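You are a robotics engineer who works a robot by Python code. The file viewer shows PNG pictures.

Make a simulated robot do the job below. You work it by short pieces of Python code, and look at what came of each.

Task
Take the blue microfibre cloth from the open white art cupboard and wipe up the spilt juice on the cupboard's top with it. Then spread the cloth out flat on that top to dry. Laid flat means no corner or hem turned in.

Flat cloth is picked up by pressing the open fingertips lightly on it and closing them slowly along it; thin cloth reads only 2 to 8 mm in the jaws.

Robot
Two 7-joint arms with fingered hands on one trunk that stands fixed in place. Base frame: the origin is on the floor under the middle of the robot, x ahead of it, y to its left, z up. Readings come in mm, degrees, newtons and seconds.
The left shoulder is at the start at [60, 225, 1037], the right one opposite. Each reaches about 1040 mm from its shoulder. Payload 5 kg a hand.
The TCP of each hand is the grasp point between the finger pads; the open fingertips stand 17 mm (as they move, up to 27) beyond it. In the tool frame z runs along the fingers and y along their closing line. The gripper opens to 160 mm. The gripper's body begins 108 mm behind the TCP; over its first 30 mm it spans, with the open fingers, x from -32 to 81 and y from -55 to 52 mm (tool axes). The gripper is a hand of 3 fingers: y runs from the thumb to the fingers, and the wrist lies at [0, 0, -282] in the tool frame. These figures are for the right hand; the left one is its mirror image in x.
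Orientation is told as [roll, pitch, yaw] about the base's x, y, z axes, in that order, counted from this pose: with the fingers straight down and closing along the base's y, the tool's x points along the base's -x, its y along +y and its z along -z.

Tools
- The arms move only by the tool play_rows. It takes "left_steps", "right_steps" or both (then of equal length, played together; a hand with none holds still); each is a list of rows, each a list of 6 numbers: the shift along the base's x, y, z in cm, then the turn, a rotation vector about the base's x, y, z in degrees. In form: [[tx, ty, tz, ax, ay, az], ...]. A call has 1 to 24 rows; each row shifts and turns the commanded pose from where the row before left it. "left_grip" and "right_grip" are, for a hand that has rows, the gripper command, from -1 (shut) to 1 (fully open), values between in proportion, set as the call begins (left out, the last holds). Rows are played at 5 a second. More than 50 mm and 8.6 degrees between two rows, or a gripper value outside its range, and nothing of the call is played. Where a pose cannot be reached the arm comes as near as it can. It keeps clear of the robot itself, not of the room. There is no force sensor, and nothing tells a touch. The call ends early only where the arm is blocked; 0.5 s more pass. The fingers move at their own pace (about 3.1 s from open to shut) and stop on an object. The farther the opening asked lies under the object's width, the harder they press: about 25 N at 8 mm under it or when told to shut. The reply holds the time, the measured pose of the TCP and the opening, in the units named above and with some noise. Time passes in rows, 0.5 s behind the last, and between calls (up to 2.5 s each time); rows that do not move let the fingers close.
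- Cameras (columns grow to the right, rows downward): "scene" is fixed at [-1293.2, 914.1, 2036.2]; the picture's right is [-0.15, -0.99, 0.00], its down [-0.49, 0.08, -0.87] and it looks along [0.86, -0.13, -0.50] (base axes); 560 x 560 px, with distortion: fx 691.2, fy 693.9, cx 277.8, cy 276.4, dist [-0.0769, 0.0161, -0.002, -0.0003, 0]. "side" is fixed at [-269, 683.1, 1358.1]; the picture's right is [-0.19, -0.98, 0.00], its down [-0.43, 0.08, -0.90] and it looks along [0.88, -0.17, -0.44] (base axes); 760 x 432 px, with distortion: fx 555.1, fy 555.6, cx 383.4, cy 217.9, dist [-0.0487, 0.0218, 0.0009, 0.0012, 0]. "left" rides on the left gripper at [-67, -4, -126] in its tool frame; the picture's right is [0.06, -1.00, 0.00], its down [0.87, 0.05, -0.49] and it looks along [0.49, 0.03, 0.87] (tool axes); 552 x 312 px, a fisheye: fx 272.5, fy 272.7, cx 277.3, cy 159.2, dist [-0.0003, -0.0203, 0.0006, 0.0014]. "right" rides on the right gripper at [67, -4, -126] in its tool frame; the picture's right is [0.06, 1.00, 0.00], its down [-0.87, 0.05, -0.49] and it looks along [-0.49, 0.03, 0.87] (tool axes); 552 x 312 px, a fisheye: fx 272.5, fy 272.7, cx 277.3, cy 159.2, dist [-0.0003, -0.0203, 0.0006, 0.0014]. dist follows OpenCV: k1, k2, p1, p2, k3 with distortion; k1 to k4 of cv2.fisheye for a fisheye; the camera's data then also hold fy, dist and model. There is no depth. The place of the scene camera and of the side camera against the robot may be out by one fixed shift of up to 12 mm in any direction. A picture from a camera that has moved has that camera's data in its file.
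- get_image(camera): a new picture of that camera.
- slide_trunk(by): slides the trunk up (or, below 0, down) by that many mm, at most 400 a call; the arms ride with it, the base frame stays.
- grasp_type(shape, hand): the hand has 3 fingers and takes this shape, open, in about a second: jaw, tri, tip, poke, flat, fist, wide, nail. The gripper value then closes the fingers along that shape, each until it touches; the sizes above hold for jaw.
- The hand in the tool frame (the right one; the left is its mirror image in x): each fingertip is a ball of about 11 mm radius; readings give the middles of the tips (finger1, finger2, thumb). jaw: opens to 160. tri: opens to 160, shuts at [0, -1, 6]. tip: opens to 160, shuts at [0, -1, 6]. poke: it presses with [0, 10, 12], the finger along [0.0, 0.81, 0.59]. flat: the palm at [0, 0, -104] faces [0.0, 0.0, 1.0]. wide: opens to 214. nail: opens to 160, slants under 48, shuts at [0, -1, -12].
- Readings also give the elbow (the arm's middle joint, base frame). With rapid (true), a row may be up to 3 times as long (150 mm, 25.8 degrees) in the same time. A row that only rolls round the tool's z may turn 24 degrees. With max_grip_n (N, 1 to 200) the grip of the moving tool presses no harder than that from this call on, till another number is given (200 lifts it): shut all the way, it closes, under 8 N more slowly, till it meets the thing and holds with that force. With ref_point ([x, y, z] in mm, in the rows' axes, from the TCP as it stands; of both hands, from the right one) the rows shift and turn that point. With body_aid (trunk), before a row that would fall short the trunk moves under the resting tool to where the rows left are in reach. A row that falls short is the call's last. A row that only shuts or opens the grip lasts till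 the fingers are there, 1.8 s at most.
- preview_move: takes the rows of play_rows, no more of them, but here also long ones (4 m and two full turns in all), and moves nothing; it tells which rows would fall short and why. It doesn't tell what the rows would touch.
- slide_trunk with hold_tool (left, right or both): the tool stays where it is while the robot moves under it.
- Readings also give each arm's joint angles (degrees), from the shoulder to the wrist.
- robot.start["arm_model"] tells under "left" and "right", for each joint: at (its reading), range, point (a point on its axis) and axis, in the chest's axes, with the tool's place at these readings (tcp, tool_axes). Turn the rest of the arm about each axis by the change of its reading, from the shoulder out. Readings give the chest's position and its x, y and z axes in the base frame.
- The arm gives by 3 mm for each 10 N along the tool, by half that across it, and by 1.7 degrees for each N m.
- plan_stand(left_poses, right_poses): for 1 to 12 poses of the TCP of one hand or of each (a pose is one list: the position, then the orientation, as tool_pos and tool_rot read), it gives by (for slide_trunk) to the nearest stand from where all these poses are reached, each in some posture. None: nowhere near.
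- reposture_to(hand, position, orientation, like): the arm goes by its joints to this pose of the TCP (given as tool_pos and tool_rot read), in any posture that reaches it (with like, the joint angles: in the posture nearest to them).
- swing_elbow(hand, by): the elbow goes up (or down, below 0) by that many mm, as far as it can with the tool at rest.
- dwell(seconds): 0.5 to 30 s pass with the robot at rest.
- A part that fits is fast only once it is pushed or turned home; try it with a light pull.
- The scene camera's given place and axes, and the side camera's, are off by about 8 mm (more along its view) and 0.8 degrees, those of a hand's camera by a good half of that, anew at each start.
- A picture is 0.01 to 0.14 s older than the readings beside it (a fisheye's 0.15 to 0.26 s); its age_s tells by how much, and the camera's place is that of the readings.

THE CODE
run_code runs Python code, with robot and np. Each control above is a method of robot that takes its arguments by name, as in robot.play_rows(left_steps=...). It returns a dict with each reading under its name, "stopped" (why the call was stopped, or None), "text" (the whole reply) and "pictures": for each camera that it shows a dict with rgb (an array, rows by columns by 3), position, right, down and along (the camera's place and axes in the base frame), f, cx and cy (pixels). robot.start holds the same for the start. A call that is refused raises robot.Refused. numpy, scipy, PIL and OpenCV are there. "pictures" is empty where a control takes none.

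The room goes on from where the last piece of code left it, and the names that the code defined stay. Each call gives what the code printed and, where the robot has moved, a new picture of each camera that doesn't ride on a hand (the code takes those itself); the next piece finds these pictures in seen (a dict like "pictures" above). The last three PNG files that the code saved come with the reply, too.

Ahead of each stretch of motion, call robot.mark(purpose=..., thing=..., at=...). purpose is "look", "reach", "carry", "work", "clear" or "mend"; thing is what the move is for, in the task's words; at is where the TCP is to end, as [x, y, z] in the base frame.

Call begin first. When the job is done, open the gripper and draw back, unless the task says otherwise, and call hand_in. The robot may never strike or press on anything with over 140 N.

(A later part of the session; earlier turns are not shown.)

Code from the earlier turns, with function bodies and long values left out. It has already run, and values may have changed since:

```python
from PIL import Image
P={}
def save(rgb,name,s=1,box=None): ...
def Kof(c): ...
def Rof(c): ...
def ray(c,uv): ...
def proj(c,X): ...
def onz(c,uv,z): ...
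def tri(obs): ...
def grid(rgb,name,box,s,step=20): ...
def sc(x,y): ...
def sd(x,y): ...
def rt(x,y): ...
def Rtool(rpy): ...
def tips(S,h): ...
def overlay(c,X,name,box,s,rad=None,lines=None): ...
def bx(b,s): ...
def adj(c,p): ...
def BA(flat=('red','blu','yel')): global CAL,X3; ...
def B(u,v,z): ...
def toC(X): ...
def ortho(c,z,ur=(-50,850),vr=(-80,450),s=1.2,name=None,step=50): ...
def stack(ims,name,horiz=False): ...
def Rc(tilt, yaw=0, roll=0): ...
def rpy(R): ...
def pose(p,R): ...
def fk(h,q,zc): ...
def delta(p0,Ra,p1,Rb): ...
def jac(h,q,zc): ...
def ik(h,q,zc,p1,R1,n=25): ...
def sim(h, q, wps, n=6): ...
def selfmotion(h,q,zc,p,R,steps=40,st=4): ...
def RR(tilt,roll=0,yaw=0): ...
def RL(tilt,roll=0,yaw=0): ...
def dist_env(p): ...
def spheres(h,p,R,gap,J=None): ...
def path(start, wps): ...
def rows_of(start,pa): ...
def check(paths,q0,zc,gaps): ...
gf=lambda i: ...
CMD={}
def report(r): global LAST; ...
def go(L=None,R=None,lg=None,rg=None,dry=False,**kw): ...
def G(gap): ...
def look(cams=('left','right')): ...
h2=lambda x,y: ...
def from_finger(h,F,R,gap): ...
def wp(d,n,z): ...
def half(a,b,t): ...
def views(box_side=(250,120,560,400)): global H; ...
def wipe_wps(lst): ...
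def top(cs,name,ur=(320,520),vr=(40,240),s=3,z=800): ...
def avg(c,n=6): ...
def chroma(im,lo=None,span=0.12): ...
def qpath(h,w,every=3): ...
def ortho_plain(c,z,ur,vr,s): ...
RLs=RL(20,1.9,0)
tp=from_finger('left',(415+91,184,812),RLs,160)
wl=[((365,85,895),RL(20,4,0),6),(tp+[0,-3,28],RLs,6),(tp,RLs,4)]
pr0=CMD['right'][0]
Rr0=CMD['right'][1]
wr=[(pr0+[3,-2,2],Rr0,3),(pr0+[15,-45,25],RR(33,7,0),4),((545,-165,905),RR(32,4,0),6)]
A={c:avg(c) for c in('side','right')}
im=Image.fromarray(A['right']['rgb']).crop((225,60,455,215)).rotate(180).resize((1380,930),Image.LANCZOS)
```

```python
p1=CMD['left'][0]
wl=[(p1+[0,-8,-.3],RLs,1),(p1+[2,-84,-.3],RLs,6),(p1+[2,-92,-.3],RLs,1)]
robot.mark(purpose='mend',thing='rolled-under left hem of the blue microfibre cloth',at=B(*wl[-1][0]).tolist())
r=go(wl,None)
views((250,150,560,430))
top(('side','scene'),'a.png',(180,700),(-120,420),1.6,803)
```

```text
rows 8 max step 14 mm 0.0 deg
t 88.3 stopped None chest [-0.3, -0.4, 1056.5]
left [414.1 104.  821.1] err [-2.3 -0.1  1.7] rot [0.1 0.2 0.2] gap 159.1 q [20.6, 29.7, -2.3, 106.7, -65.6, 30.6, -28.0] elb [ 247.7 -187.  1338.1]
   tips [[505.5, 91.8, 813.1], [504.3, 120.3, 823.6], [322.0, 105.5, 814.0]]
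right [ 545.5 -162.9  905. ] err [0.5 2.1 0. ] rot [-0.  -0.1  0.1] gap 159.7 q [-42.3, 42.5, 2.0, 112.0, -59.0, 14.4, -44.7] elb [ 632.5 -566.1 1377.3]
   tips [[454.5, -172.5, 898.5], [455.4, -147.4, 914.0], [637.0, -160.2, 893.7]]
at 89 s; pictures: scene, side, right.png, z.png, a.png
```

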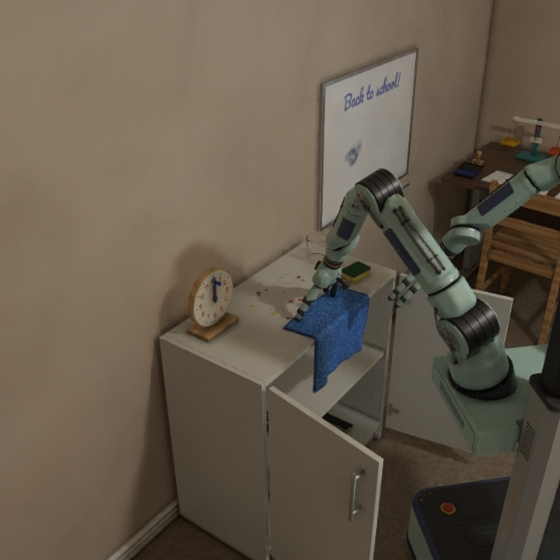

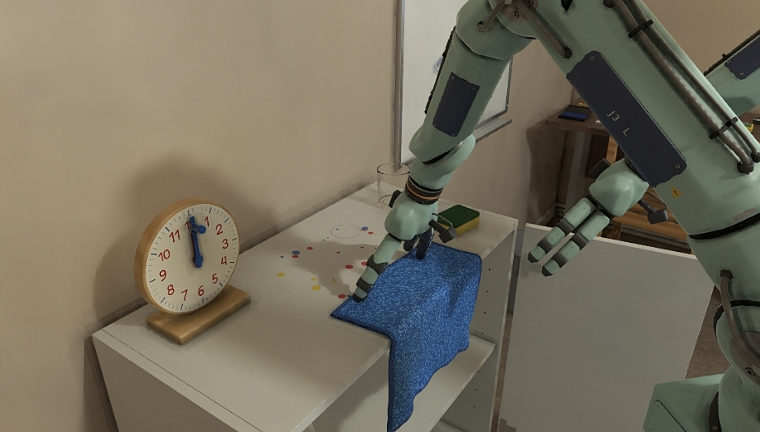

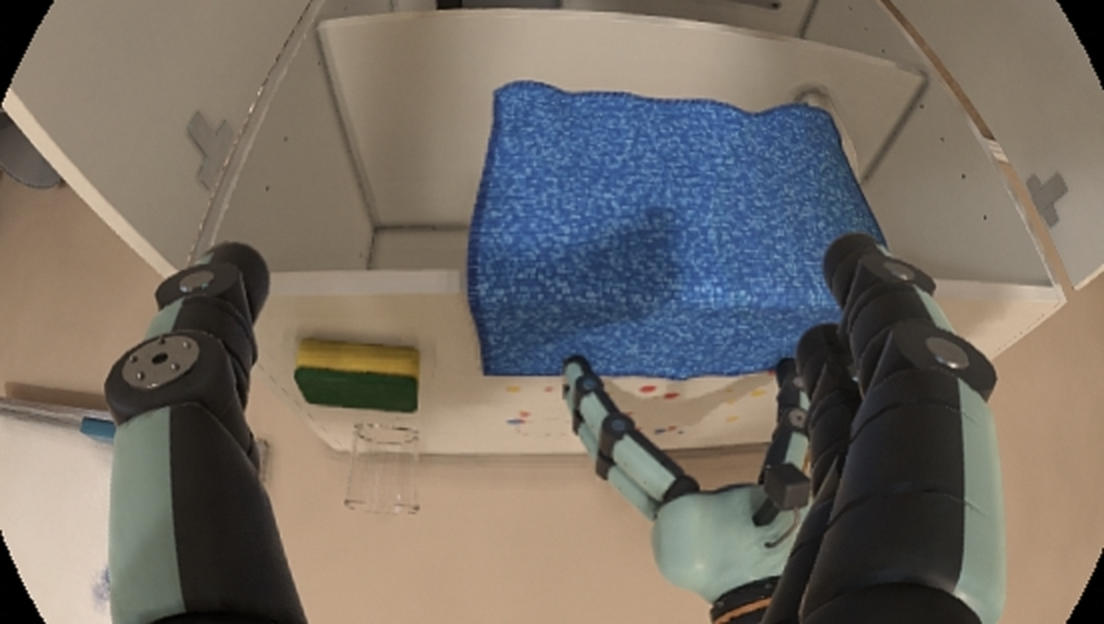

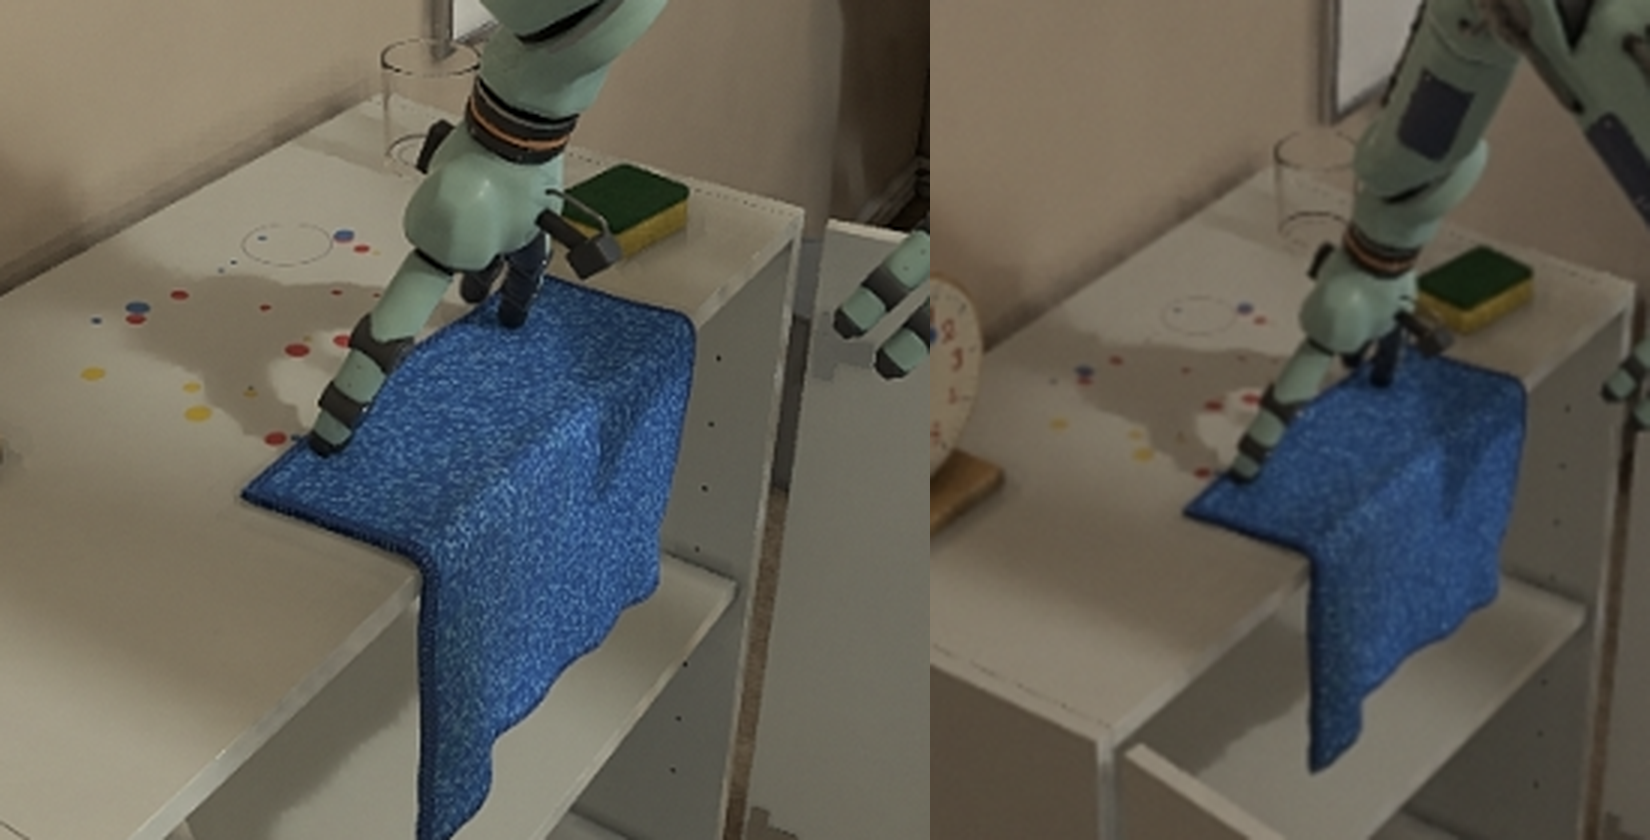

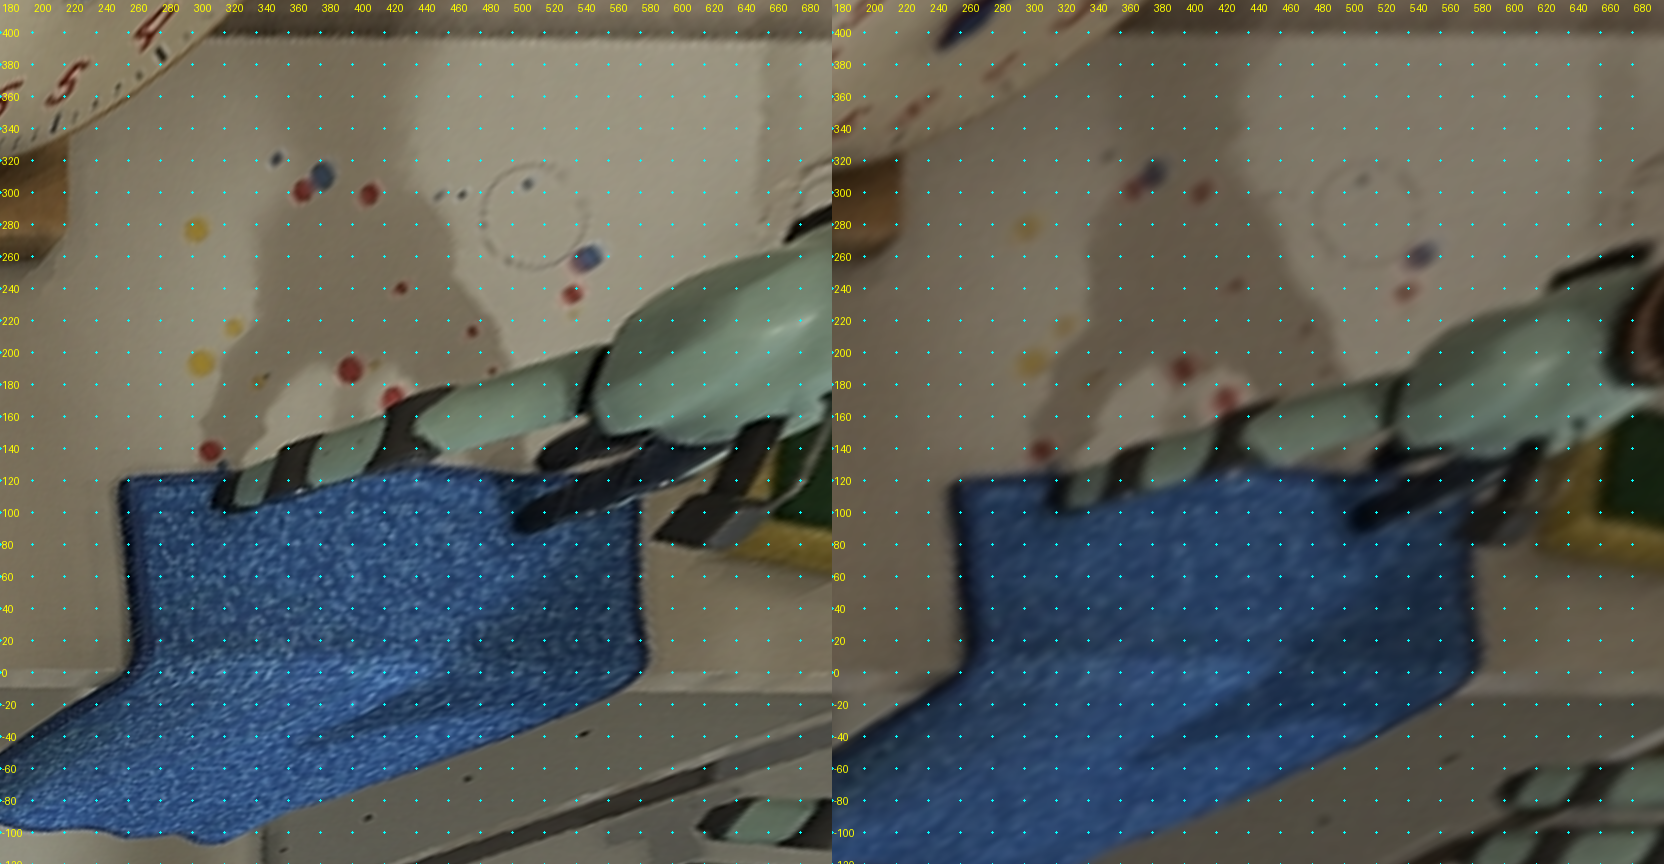

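```python
p1=CMD['left'][0]
wl=[(p1+[0,7,-.6],RLs,1),(p1+[4,229,-1],RLs,16),(p1+[4,236,-1],RLs,1)]
go(wl,None,dry=True)
robot.mark(purpose='work',thing='spread the blue microfibre cloth flat on the top',at=B(*wl[-1][0]).tolist())
r=go(wl,None)
views((230,130,540,410))
top(('side','right'),'a.png',(180,700),(-60,420),1.6,803)
```

```text
rows 18 max step 17 mm 0.0 deg
left ikerr 0.2 q [ 32.  61.  10.  36. -53.  65. -81.] elb [ 290.  -85. 1143.] {'top': (1, 4, 8), 'clock': (63, 11, 9), 'wall': (44, 17, 0)}
right ikerr 0.0 q [-42.  42.   2. 112. -59.  14. -45.] elb [ 631. -570. 1381.] {}
arm-arm (121, 0)
every row is in reach
rows 18 max step 17 mm 0.0 deg
t 95.6 stopped None chest [-0.5, 0.7, 1056.5]
left [418.9 338.6 821. ] err [-1.5 -1.5  2.6] rot [-0.1  0.3  0.4] gap 159.7 q [31.2, 60.7, 9.0, 36.8, -52.0, 65.5, -80.9] elb [ 291.   -86.9 1146.3]
   tips [[510.3, 326.8, 812.8], [509.0, 355.3, 823.3], [326.7, 339.7, 814.1]]
right [ 545.5 -163.2  905.3] err [0.5 1.8 0.3] rot [-0.  -0.1  0.1] gap 159.7 q [-42.3, 42.5, 2.0, 112.0, -59.0, 14.4, -44.7] elb [ 632.5 -566.1 1377.3]
   tips [[454.5, -172.8, 898.8], [455.4, -147.6, 914.3], [637.0, -160.4, 894.0]]
at 96 s; pictures: scene, side, right.png, z.png, a.png
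```

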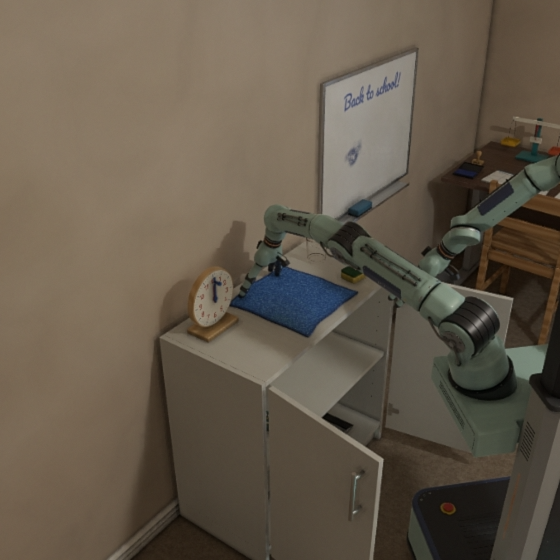

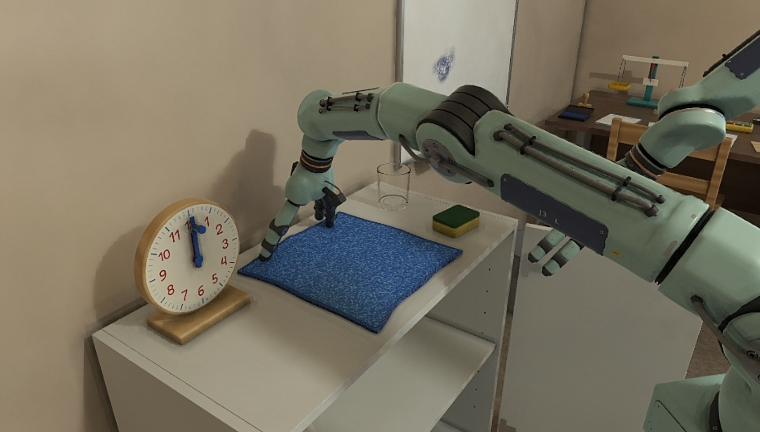

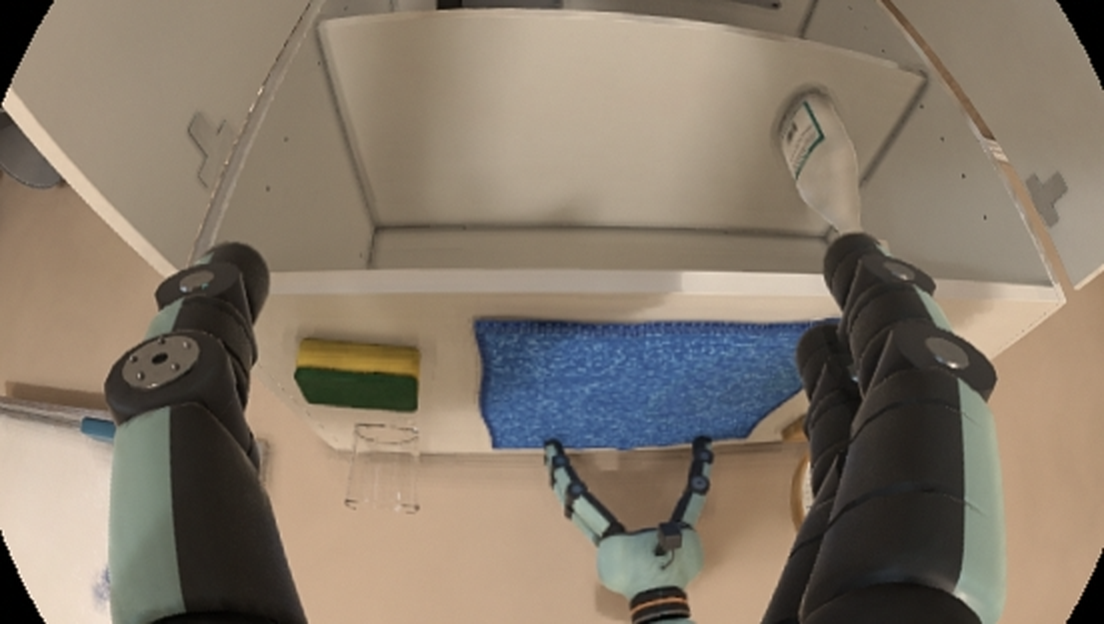

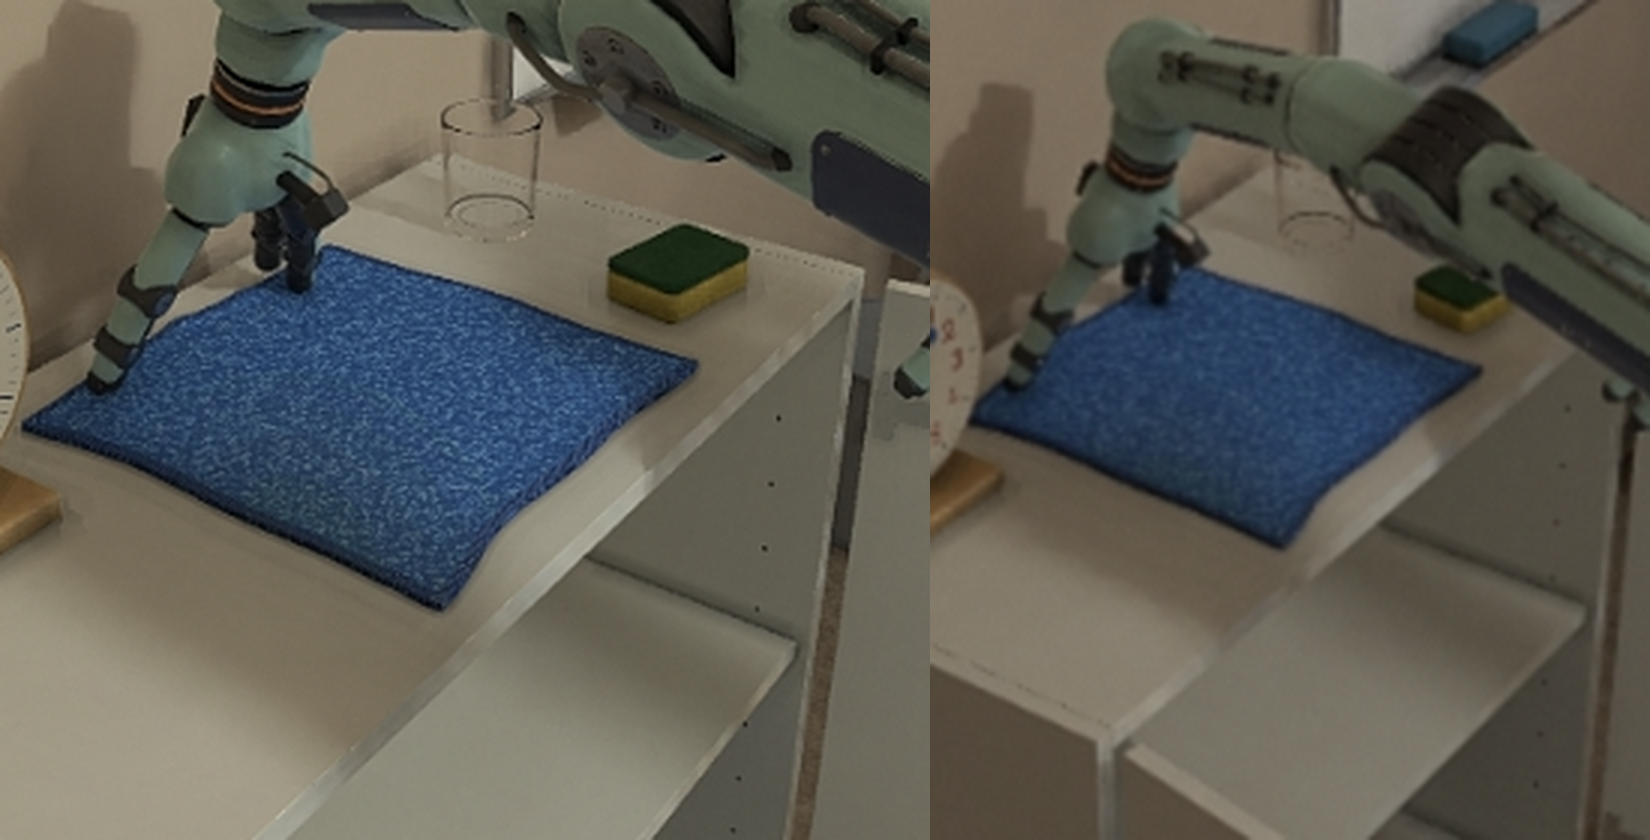

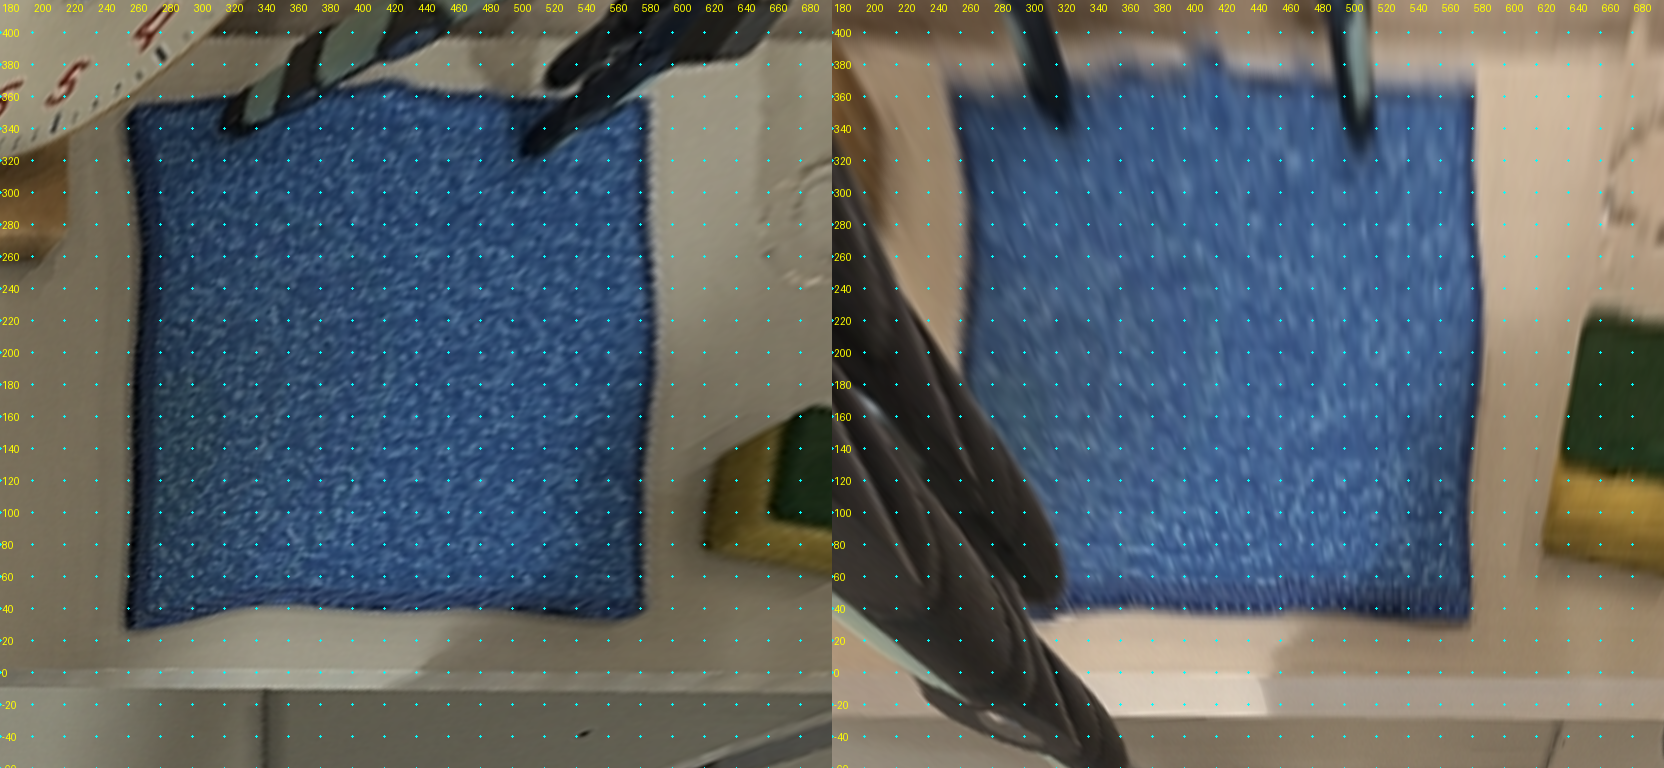

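```python
p1=CMD['left'][0]
wl=[(p1+[0,-1,22],RLs,2),(p1+[-10,-70,100],RLs,4),((375,20,1030),RL(18,2,0),9)]
go(wl,None,dry=True)
robot.mark(purpose='clear',thing='blue microfibre cloth',at=B(*wl[-1][0]).tolist())
r=go(wl,None)
H=look(('left','right','side','scene'))
Image.fromarray(H['left']['rgb']).rotate(180).resize((1380,780),Image.LANCZOS).save('left.png')
A={c:avg(c) for c in('side','left')}
stack([ortho(A['side'],803,(0,800),(-30,420),1.3),ortho(adj(P['side'],CAL['side']),803,(0,800),(-30,420),1.3)],'a.png')
save(A['side']['rgb'],'b.png',4,(200,150,530,360))
```

```text
rows 15 max step 36 mm 0.2 deg
left ikerr 0.1 q [ 25.   3.  11. 111. -52.  57. -56.] elb [ 158. -326. 1426.] {'top': (11, 0, 8), 'clock': (52, 6, 9), 'wall': (45, 0, 0)}
right ikerr 0.0 q [-42.  42.   2. 112. -59.  14. -45.] elb [ 631. -570. 1381.] {}
arm-arm (166, 14)
every row is in reach
rows 15 max step 36 mm 0.2 deg
t 99.2 stopped None chest [0.5, 1.8, 1056.4]
left [ 374.6   21.7 1033.6] err [-0.4  1.7  3.6] rot [0.4 0.  0.1] gap 159.7 q [24.8, 2.6, 11.3, 110.9, -51.8, 57.4, -55.8] elb [ 154.1 -327.9 1423.7]
   tips [[466.8, 9.3, 1025.3], [464.9, 37.8, 1036.1], [282.5, 23.3, 1026.0]]
right [ 545.2 -164.3  903.9] err [ 0.2  0.7 -1.1] rot [-0.1 -0.   0.2] gap 159.7 q [-42.3, 42.5, 2.0, 112.0, -59.0, 14.4, -44.7] elb [ 632.5 -566.1 1377.3]
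   tips [[454.2, -174.0, 897.5], [455.1, -148.8, 913.1], [636.7, -161.5, 892.5]]
at 99 s; pictures: scene, side, left.png, a.png, b.png
```

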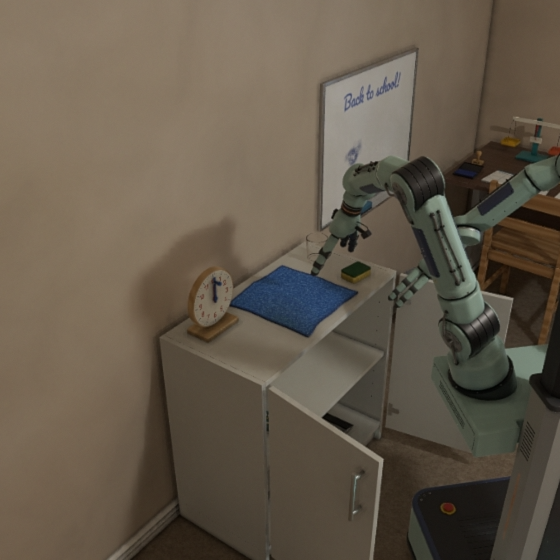

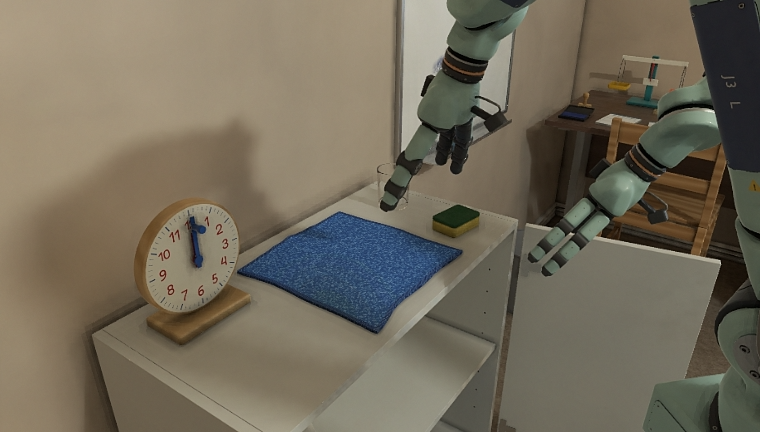

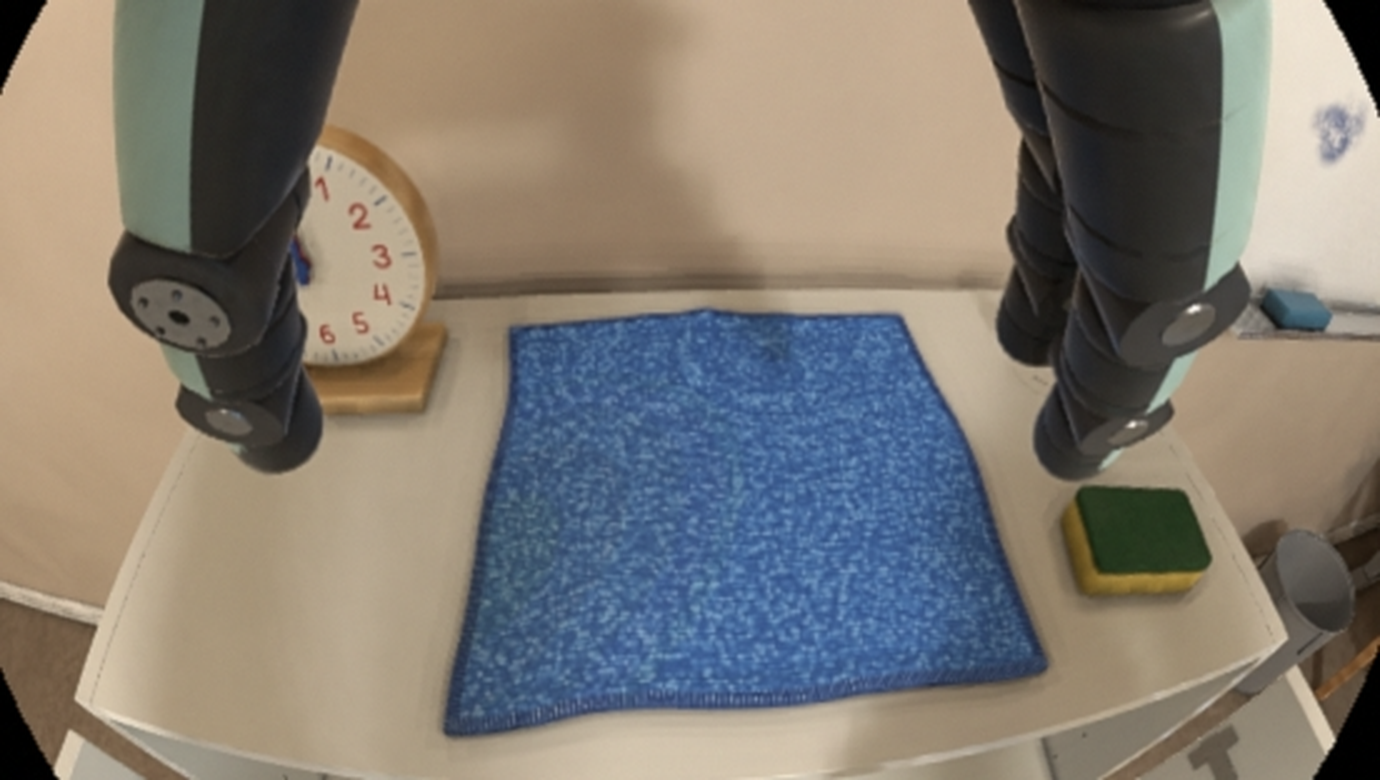

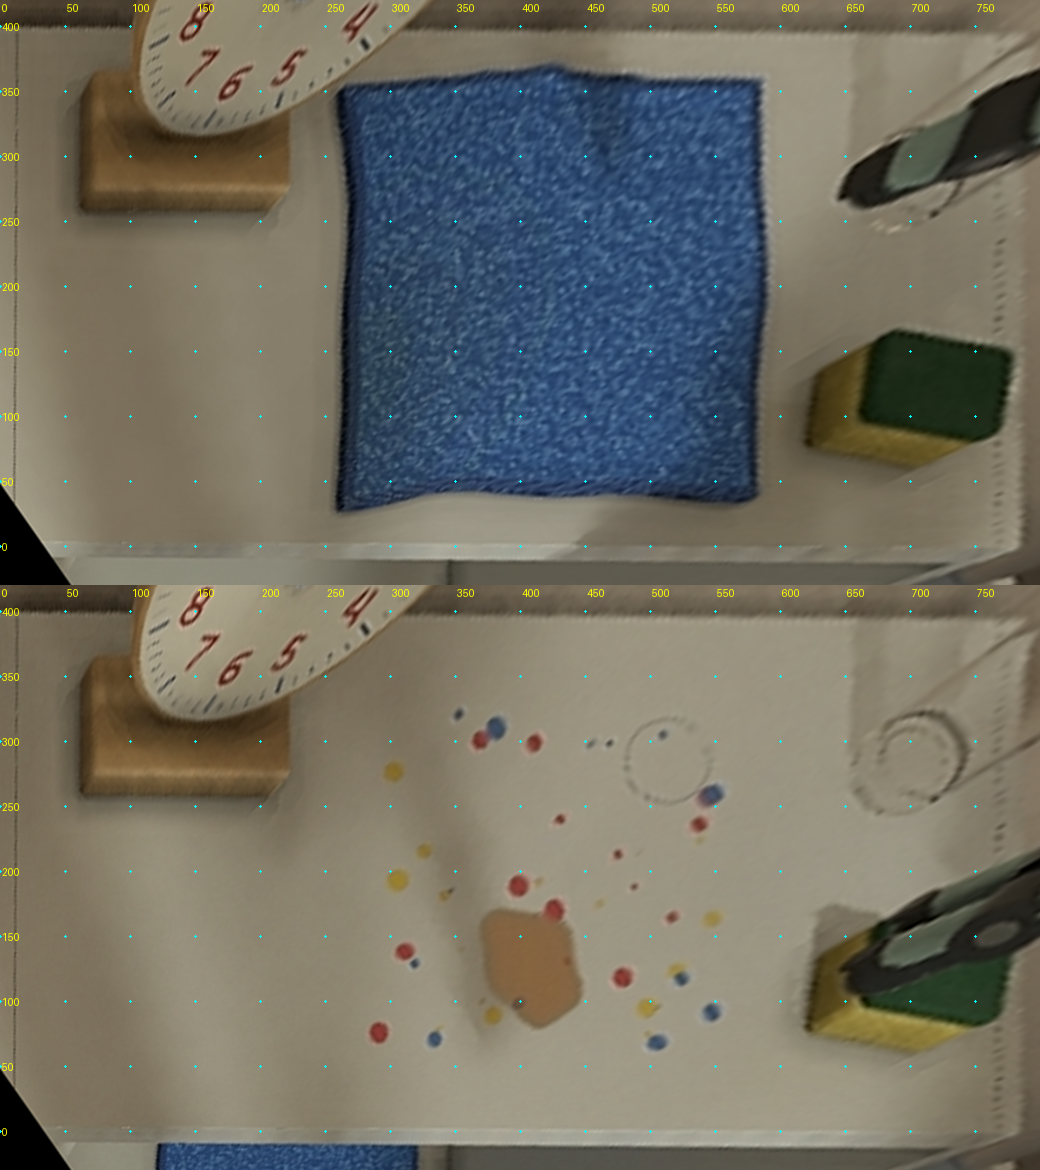

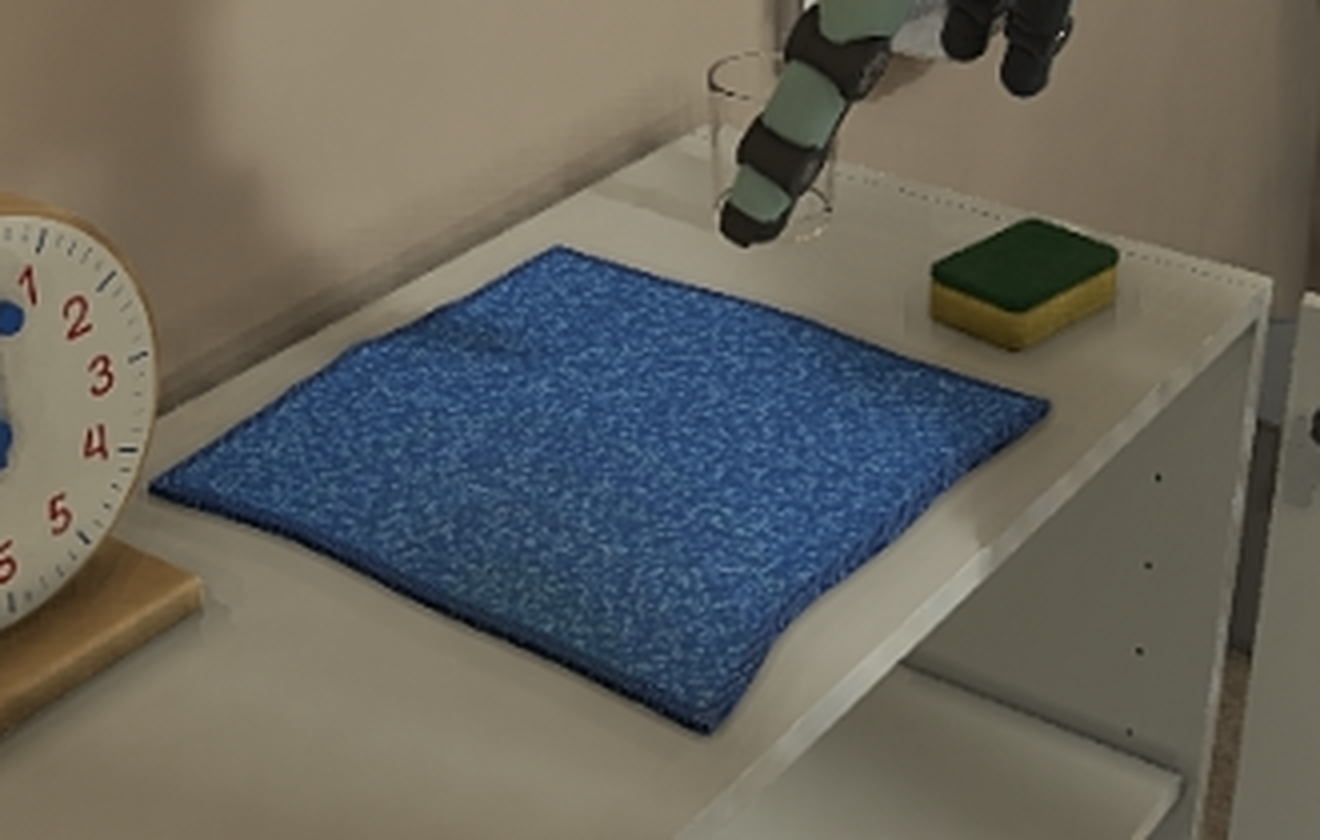

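Request:
hand_in()

```text
Handed in.
```

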